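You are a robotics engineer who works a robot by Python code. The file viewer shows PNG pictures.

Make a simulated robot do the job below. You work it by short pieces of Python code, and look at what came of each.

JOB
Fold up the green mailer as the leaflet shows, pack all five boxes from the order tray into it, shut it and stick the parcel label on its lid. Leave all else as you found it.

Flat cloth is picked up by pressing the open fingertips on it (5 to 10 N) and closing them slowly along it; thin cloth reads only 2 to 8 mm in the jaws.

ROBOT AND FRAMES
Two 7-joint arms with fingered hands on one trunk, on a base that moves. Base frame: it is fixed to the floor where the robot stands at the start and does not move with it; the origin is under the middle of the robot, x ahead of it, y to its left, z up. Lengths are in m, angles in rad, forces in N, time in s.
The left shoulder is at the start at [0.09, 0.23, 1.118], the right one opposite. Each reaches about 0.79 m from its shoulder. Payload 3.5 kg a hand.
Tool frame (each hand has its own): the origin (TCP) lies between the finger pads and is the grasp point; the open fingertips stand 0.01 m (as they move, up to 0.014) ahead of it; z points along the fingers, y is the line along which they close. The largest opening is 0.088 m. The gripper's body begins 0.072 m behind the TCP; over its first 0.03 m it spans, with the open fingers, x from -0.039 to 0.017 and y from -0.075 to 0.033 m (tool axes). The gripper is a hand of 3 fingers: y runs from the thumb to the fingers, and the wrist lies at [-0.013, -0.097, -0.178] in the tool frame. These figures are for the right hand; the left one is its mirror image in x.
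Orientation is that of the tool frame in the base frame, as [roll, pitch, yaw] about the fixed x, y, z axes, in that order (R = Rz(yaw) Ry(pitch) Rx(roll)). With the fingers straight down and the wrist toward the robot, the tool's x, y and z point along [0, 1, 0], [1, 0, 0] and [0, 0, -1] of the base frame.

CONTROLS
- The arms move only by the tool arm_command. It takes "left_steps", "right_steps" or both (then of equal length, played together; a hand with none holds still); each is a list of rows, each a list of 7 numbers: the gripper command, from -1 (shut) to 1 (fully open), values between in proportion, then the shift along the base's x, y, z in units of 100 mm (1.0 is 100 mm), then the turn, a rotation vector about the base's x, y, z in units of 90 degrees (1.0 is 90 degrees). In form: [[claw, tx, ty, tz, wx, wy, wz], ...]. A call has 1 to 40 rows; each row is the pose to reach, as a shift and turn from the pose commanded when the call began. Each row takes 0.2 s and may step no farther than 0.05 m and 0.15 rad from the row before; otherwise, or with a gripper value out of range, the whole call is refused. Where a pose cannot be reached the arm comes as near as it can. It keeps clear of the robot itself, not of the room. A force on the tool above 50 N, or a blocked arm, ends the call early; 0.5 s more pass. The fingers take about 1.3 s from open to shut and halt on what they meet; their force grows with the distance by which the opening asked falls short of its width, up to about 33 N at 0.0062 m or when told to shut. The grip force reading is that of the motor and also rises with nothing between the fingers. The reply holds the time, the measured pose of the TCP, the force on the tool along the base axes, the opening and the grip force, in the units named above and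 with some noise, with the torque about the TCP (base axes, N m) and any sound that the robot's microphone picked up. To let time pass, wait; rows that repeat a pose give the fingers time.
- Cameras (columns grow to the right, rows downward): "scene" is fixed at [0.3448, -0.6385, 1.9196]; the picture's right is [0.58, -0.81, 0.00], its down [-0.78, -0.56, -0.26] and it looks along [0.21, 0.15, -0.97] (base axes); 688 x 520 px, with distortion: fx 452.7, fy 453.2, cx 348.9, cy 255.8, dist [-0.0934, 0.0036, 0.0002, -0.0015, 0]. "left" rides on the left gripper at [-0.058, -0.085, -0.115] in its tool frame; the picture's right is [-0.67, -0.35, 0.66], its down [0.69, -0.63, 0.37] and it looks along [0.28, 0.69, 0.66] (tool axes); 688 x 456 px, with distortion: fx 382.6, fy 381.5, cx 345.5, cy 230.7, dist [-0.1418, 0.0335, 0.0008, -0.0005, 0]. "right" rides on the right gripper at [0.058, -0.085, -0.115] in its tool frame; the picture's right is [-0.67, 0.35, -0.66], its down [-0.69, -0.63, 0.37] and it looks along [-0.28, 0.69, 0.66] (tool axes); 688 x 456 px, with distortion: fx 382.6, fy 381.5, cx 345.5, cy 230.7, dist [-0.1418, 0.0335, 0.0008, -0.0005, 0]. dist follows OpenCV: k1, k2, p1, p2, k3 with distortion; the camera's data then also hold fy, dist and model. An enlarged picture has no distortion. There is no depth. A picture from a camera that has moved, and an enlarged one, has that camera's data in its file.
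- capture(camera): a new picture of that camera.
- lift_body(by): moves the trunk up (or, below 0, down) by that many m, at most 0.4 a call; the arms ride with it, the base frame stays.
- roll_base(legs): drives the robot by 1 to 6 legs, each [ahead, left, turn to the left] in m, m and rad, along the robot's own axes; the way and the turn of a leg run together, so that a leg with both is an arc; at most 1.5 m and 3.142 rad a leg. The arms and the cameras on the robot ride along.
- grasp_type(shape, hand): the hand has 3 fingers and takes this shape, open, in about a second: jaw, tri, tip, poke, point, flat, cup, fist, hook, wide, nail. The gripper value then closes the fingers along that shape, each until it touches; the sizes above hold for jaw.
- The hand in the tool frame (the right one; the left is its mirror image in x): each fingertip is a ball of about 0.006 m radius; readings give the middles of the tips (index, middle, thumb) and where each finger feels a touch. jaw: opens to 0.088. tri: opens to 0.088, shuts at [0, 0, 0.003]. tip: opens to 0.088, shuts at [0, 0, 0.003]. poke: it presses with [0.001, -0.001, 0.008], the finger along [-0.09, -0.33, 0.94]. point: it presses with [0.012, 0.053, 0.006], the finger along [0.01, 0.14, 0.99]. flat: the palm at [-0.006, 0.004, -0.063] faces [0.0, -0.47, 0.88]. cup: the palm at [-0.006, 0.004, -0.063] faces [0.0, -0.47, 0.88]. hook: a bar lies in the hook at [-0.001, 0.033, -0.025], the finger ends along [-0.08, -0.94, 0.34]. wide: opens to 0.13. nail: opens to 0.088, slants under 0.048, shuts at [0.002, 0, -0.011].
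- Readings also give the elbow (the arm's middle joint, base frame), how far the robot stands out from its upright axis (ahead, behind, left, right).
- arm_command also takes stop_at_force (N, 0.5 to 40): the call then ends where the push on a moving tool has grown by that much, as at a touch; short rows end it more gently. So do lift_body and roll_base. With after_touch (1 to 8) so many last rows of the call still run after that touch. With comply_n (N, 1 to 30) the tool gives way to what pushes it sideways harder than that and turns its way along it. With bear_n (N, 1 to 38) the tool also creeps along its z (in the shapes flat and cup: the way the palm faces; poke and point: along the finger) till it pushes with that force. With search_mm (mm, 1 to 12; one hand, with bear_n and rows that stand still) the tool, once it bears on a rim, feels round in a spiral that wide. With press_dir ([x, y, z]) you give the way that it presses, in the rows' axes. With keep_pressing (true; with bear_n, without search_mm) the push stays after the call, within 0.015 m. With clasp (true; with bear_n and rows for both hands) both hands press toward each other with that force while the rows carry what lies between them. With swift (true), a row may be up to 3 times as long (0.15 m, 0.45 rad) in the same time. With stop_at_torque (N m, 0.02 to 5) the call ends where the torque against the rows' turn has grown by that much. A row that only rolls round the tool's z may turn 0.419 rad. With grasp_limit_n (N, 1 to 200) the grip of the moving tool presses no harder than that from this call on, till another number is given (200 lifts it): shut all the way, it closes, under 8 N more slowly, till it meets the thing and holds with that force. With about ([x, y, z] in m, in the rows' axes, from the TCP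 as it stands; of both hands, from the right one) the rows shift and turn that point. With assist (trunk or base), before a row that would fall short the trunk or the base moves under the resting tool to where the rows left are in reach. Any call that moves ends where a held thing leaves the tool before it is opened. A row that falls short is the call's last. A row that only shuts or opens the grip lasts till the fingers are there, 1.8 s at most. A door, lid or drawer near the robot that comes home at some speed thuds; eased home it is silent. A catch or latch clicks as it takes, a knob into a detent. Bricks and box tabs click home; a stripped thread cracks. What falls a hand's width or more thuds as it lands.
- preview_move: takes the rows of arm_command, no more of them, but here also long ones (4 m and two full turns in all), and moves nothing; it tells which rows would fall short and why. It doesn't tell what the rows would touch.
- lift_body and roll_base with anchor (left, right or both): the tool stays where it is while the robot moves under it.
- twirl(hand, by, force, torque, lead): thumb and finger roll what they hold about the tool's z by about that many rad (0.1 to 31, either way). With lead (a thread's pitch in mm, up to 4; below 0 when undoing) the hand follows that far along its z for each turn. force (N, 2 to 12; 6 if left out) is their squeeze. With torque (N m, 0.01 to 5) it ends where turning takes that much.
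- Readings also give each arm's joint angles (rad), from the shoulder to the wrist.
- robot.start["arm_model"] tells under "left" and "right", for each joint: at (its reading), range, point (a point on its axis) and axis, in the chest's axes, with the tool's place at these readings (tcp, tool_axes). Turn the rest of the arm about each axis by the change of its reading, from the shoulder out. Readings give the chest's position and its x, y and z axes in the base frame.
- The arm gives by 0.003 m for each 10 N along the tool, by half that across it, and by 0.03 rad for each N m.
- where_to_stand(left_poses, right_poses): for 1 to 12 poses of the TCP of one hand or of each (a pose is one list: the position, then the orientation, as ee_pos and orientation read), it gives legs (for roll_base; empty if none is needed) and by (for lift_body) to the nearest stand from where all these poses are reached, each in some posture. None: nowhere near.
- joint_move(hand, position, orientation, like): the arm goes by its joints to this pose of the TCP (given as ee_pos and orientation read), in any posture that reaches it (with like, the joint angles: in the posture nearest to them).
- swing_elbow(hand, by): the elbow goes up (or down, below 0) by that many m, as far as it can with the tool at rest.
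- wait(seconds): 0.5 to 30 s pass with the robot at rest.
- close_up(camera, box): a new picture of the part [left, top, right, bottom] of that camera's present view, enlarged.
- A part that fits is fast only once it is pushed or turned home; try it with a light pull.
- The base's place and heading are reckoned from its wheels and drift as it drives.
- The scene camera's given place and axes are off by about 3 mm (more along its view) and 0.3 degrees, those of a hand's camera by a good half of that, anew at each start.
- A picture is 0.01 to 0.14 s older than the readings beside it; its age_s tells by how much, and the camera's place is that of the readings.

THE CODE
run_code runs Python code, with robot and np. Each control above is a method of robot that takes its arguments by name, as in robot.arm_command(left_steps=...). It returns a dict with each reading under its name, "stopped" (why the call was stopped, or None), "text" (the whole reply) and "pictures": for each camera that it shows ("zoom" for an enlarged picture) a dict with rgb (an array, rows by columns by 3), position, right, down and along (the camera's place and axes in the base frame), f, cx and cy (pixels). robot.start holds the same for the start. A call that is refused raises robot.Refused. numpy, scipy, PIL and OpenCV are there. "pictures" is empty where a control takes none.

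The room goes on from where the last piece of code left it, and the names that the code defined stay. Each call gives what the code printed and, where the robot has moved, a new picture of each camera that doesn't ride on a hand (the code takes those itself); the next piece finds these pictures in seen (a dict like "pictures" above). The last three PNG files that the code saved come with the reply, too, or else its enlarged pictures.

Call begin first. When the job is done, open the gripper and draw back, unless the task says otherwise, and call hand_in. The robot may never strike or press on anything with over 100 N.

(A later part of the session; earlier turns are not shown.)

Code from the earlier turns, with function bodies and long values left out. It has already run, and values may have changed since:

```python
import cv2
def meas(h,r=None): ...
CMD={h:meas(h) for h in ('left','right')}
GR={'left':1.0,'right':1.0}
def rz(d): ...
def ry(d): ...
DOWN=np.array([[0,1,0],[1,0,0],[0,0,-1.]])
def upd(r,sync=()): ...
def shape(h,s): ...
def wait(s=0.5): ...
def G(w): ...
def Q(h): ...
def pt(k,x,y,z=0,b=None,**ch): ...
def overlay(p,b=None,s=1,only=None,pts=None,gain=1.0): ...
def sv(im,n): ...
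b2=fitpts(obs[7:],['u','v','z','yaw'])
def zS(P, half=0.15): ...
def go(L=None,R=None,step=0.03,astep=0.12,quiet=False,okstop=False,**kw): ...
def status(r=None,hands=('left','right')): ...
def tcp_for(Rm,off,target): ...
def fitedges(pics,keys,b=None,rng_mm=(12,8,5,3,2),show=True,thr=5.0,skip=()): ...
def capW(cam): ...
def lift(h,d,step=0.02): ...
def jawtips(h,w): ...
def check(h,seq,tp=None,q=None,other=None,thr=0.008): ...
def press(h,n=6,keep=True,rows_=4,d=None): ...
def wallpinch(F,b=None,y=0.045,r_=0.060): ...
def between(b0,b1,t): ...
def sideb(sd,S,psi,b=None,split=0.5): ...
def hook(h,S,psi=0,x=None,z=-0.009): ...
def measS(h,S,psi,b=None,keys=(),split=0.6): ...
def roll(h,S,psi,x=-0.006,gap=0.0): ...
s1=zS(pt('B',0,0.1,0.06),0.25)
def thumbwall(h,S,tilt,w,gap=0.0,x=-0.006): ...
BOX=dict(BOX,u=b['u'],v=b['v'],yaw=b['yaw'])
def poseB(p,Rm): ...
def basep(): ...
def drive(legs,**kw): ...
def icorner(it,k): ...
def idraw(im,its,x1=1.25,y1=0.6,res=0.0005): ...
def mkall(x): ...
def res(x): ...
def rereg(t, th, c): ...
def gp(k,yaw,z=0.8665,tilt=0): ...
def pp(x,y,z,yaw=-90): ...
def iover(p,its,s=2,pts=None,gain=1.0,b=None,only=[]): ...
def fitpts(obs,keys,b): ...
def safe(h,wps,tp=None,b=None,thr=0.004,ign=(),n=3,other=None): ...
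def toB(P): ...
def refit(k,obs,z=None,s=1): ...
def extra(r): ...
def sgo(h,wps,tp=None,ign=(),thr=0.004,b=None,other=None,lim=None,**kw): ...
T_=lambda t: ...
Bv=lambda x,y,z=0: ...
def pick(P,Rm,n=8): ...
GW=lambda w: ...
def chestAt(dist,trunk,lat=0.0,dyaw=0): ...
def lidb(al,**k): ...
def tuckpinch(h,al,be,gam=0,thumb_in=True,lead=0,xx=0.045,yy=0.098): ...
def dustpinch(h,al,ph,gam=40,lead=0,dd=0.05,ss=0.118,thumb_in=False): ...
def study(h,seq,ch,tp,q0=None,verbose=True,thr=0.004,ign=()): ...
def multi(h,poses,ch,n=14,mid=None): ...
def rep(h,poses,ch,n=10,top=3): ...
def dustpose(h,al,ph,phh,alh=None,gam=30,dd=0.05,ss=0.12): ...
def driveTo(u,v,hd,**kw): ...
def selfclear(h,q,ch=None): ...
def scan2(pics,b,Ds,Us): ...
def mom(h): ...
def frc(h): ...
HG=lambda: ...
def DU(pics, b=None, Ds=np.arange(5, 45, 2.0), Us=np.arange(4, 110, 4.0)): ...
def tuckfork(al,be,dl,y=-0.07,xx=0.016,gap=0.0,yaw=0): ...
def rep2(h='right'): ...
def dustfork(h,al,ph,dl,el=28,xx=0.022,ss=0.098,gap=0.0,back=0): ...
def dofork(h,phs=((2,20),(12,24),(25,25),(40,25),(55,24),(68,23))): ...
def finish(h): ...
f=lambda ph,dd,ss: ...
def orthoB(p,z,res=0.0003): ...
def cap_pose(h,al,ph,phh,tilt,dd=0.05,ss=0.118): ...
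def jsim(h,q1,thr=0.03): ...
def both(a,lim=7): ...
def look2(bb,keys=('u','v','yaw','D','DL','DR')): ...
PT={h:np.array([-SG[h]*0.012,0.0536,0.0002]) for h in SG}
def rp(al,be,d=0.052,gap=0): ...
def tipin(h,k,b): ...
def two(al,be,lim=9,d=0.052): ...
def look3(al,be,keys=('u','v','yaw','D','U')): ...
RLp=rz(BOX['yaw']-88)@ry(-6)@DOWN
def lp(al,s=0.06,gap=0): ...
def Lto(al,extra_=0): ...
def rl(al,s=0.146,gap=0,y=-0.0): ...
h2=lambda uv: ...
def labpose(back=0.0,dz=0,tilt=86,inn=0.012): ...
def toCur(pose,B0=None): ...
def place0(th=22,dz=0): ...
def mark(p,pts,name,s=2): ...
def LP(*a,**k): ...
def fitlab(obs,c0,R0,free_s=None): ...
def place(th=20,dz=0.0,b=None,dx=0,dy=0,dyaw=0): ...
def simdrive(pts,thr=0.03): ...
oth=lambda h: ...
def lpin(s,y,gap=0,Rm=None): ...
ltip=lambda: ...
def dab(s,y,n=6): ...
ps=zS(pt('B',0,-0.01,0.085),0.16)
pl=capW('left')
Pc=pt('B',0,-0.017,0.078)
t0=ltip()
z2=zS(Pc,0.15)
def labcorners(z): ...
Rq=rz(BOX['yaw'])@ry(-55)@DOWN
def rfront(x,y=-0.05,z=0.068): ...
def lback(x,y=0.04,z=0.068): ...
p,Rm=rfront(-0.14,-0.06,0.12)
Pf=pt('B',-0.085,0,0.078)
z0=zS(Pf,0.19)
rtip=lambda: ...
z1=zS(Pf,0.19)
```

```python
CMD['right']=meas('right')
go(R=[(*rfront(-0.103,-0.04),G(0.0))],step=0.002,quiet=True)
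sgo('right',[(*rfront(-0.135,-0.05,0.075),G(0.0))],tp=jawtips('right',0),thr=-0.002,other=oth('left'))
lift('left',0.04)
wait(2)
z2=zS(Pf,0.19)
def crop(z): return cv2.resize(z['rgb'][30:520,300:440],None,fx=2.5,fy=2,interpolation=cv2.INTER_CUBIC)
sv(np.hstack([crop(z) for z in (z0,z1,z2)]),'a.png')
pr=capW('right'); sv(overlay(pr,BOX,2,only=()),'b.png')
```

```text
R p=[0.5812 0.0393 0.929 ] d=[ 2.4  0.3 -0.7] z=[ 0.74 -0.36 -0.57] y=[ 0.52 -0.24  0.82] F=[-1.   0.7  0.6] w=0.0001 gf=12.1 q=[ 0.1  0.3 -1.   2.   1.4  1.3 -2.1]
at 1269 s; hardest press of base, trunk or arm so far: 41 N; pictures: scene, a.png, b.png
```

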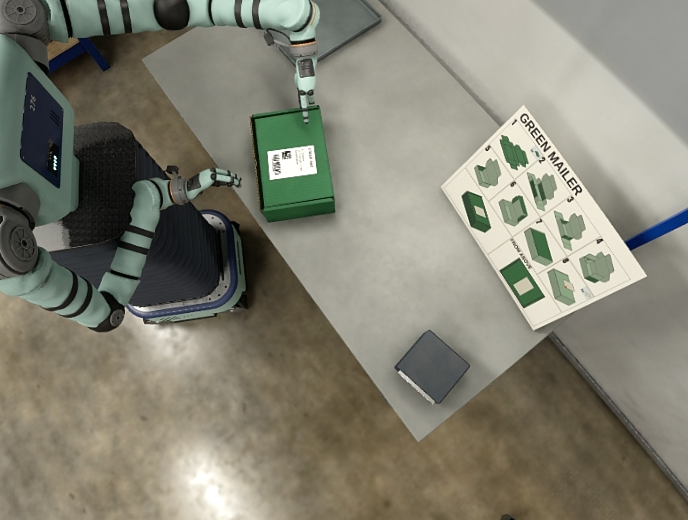

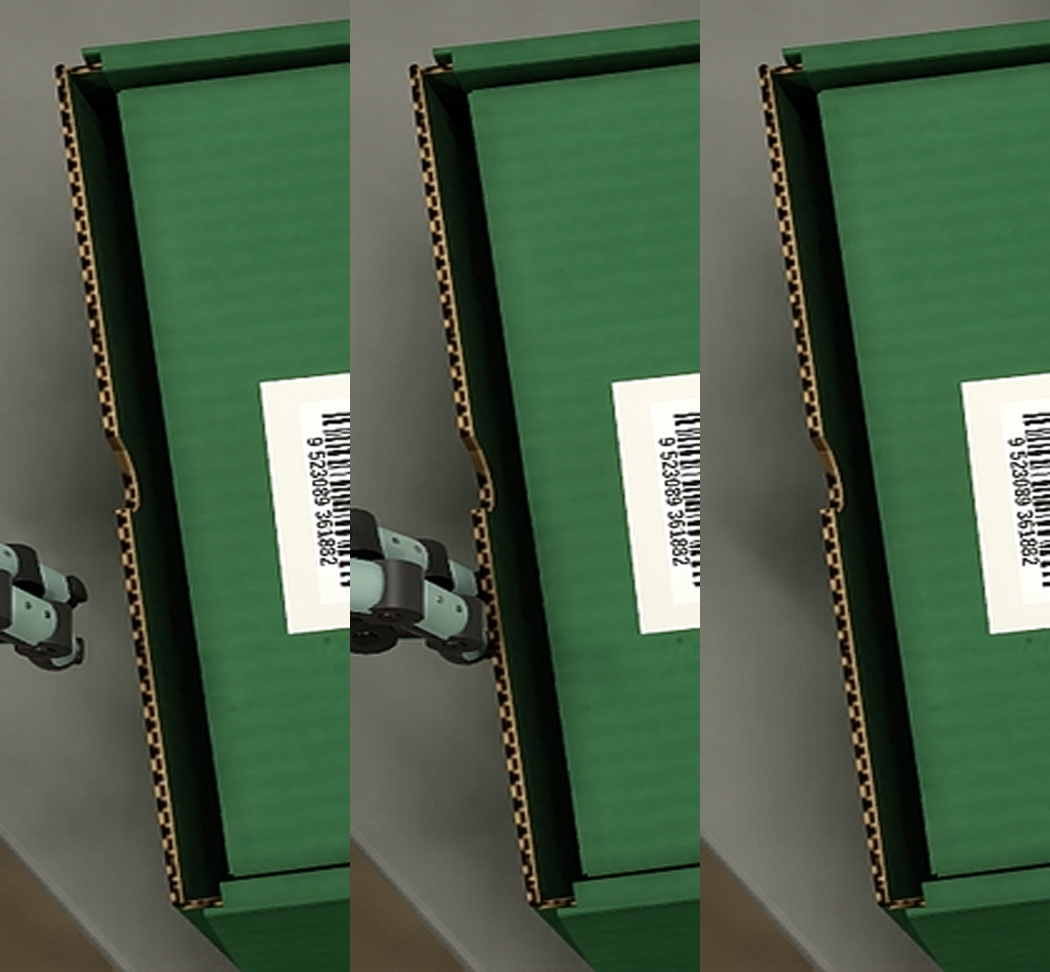

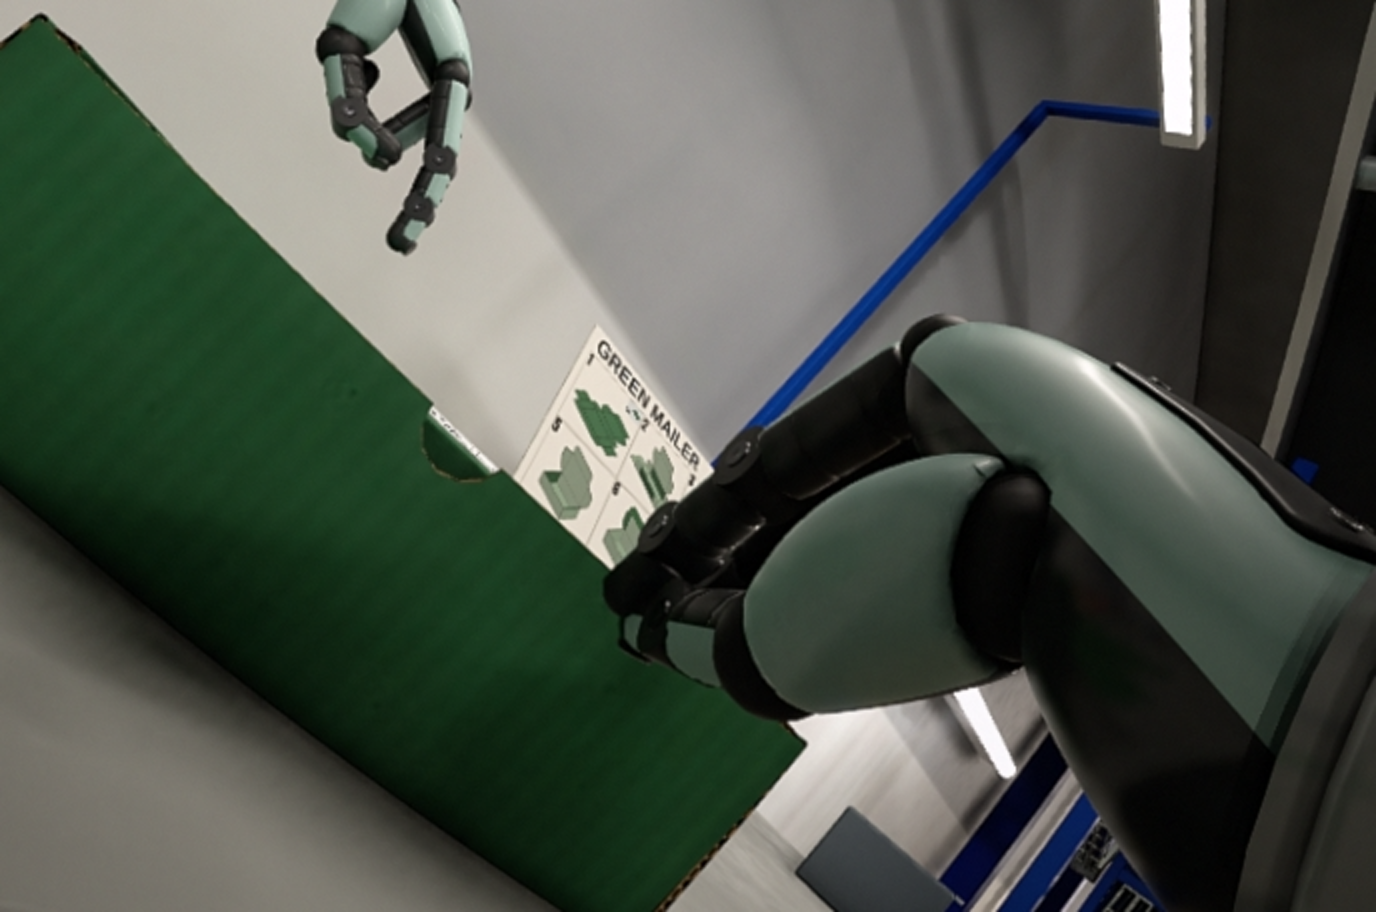

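```python
p,Rm=CMD['right']
sgo('right',[(p+Bv(-0.01,-0.03,0.06),Rm,G(0.02)),(p+Bv(-0.01,-0.16,0.13),Rm,G(0.05))],thr=0.012,other=oth('left'))
p,Rm=CMD['right']
upd(robot.arm_command(right_steps=[[1,0,0,0,0,0,0]]*3,grasp_limit_n=200)); GR['right']=1
p,Rm=CMD['left']
sgo('left',[(p+[-0.02,0.01,0.05],Rm,GR['left']),(p+[-0.06,0.12,0.11],Rm,GR['left'])],thr=0.015,other=oth('right'))
shape('left','jaw')
wait(10); status()
pl=capW('left'); ps=zS(pt('B',0,0,0.06),0.22)
b2=fitedges([pl,ps],['u','v','yaw','F','K','D'],rng_mm=(4,3,2))
sv(overlay(pl,b2,2,only=()),'a.png'); sv(overlay(ps,b2,2,only=()),'b.png')
s0=np.asarray(robot.start['pictures']['scene']['rgb']); s1=np.asarray(robot.capture(camera='scene')['pictures']['scene']['rgb'])
sv(np.hstack([s0,s1]),'c.png')
```

```text
unsafe 4 [ 0.519 -0.062  1.036] [-0.4 -0.  -0.4  2.5  2.5  0.6 -3. ] 0.004 {}
  unsafe 5 [ 0.5   -0.101  1.06 ] [-0.3  0.  -0.2  2.5  2.6  0.5 -3. ] 0.025 {}
Traceback (most recent call last):
  File "code217", line 2, in <module>
    sgo('right',[(p+Bv(-0.01,-0.03,0.06),Rm,G(0.02)),(p+Bv(-0.01,-0.16,0.13),Rm,G(0.05))],thr=0.012,other=oth('left'))
    ~~~^^^^^^^^^^^^^^^^^^^^^^^^^^^^^^^^^^^^^^^^^^^^^^^^^^^^^^^^^^^^^^^^^^^^^^^^^^^^^^^^^^^^^^^^^^^^^^^^^^^^^^^^^^^^^^^
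  File "code120", line 7, in sgo
    if not safe(h,wps,tp,b,thr,ign,other=other): raise Halt('unsafe')
                                                 ^^^^^^^^^^^^^^^^^^^^
Halt: unsafe
at 1269 s; hardest press of base, trunk or arm so far: 41 N; pictures: none, as the robot has not moved
```

```python
p,Rm=CMD['right']
sgo('right',[(p+Bv(0,-0.01,0.06),Rm,G(0.02)),(p+Bv(0.04,-0.07,0.13),Rm,G(0.05))],thr=0.012,other=oth('left'))
upd(robot.arm_command(right_steps=[[1,0,0,0,0,0,0]]*3,grasp_limit_n=200)); GR['right']=1
p,Rm=CMD['left']
sgo('left',[(p+[-0.02,0.01,0.05],Rm,GR['left']),(p+[-0.04,0.09,0.11],Rm,GR['left'])],thr=0.015,other=oth('right'))
shape('left','jaw')
pl=capW('left')
b=basep(); simdrive([[b[0]-0.15,b[1],b[2]]],0.04)
sv(overlay(pl,BOX,2,only=()),'a.png')
```

```text
R p=[ 0.5865 -0.0434  1.0575] d=[ 2.  -2.  -2.2] z=[ 0.74 -0.36 -0.57] y=[ 0.52 -0.25  0.82] F=[-0.  -0.9  0.6] w=0.0452 gf=0.1 q=[ 0.2  0.5 -0.8  2.4  1.9  1.4 -2.5] 
L p=[0.7905 0.1901 1.0756] d=[ 0.9 -1.4  1.6] z=[-0.04 -0.09 -0.99] y=[-0.4  -0.91  0.1 ] F=[0.6 0.1 0.1] w=0.0806 gf=0.1 q=[ 1.   0.9 -0.6  1.4  2.4 -1.8 -0.4] 
left jaw [[-0.0058, 0.0499, 0.0023], [0.0098, 0.0464, 0.0046], [-0.0007, -0.0472, 0.0022]] 0.0815
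left {}
right {}
at 1280 s; hardest press of base, trunk or arm so far: 41 N; pictures: scene, a.png
```

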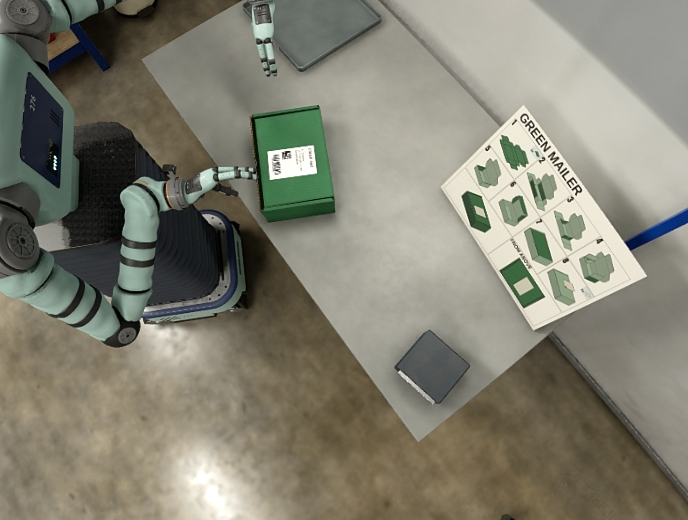

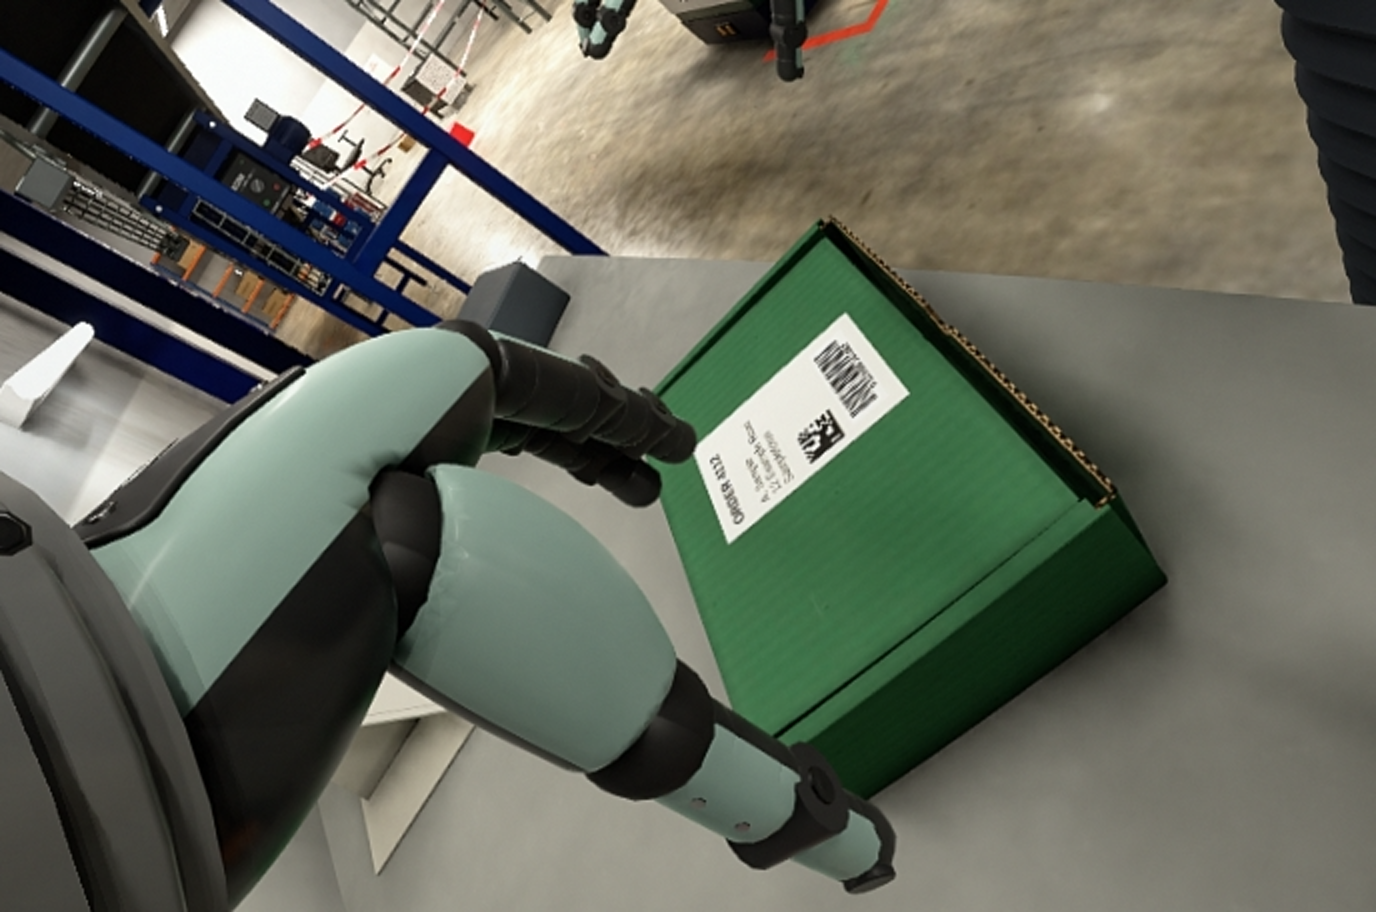

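```python
b=basep(); r=driveTo(0.165,b[1],b[2])
wait(10); status()
ps=zS(pt('B',0,0,0.06),0.22); sv(overlay(ps,BOX,2,only=()),'b.png')
s0=np.asarray(robot.start['pictures']['scene']['rgb']); s1=np.asarray(robot.capture(camera='scene')['pictures']['scene']['rgb'])
sv(np.hstack([s0,s1]),'c.png')
zt=robot.close_up(camera='scene',box=[225,0,400,100])['pictures']['zoom']; sv(zt['rgb'],'a.png')
print(labcorners(zS(Pc,0.15)))
```

```text
stopped None base [  0.1601   0.2461 -25.3291]
L p=[0.7182 0.1911 1.0749] d=[ 2.9  0.2 -0.8] z=[-0.04 -0.09 -0.99] y=[-0.39 -0.91  0.1 ] F=[ 0.1 -0.2  0.7] w=0.08 gf=0.0 q=[ 1.   0.9 -0.6  1.4  2.4 -1.8 -0.4] 
R p=[ 0.5152 -0.0418  1.0588] d=[ 3.7 -0.2  0.5] z=[ 0.74 -0.36 -0.57] y=[ 0.52 -0.24  0.82] F=[-0.5 -0.5  0.1] w=0.0834 gf=0.1 q=[ 0.2  0.5 -0.8  2.4  1.9  1.4 -2.5] 
[[490, 322], [229, 357], [215, 199], [472, 165]]
at 1297 s; hardest press of base, trunk or arm so far: 41 N; pictures: scene, b.png, c.png, a.png
```

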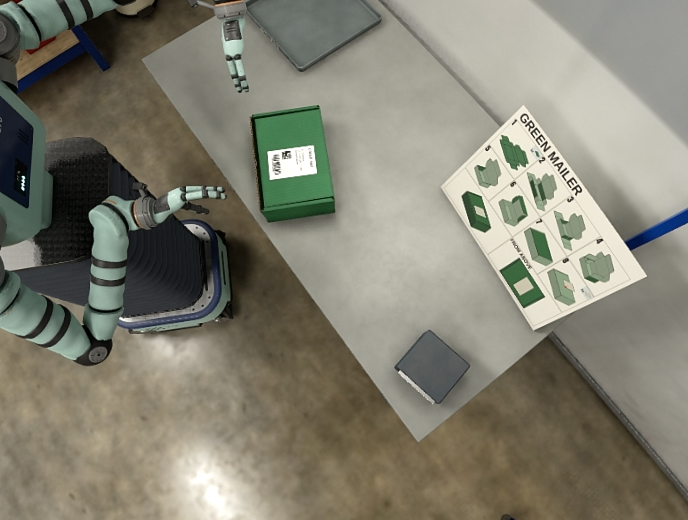

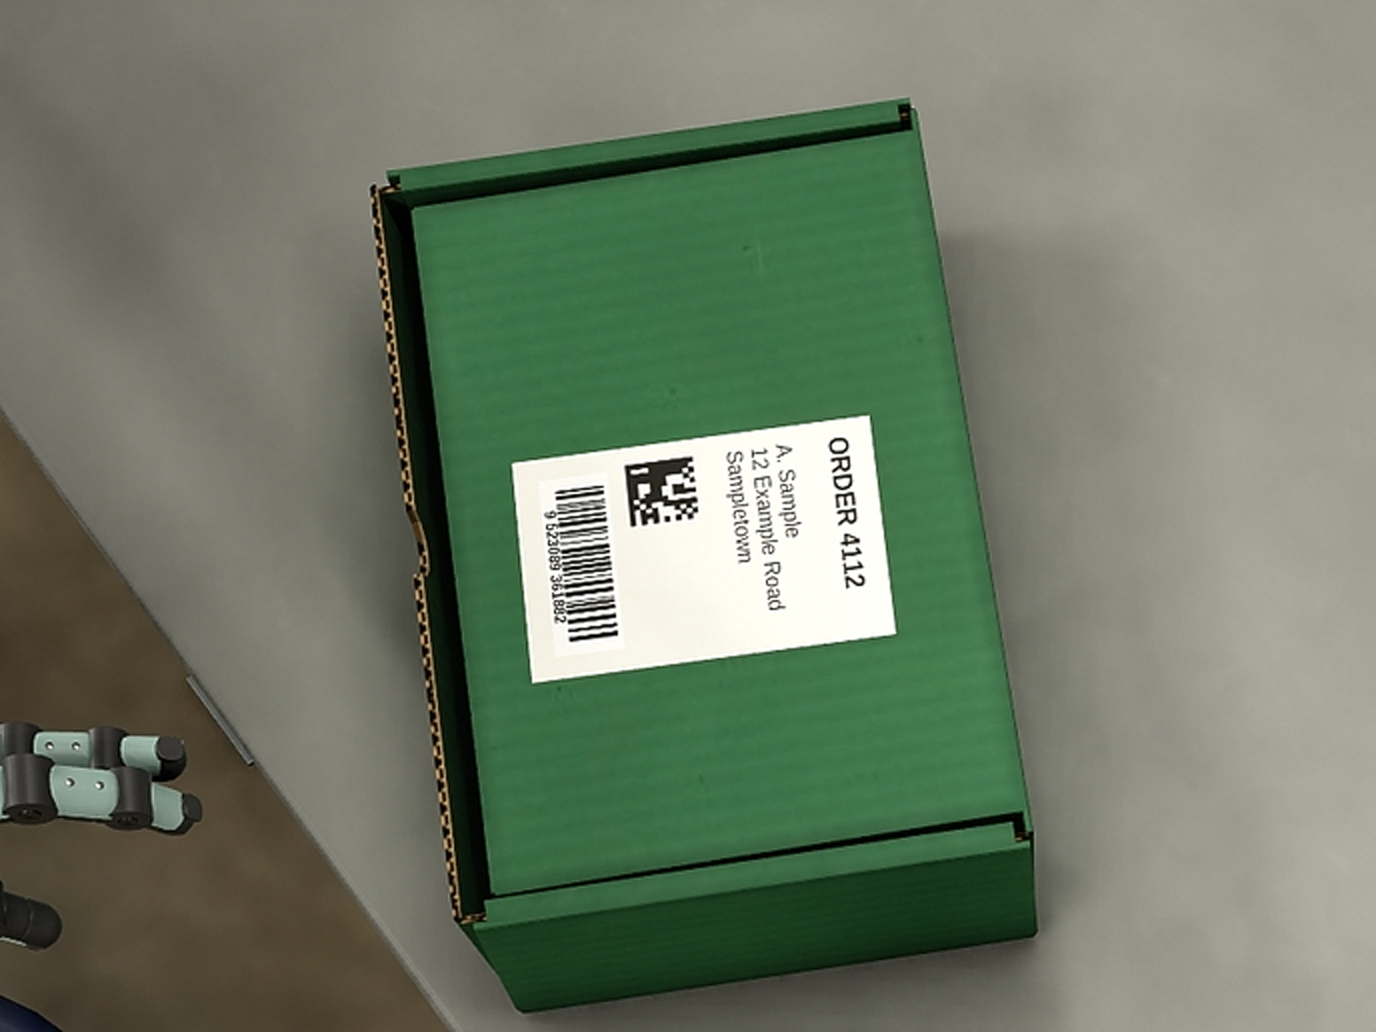

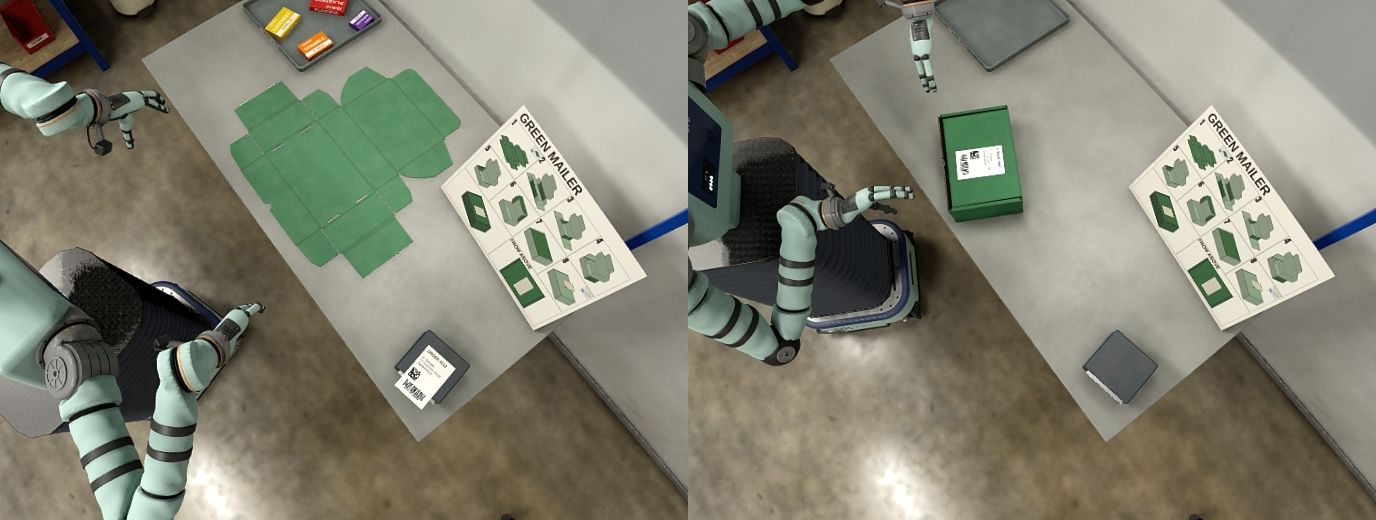

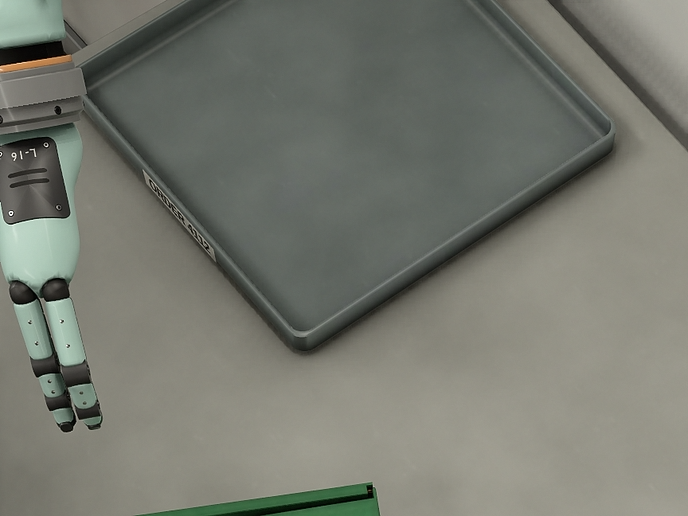

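Request:
hand_in()

```text
Handed in.
```

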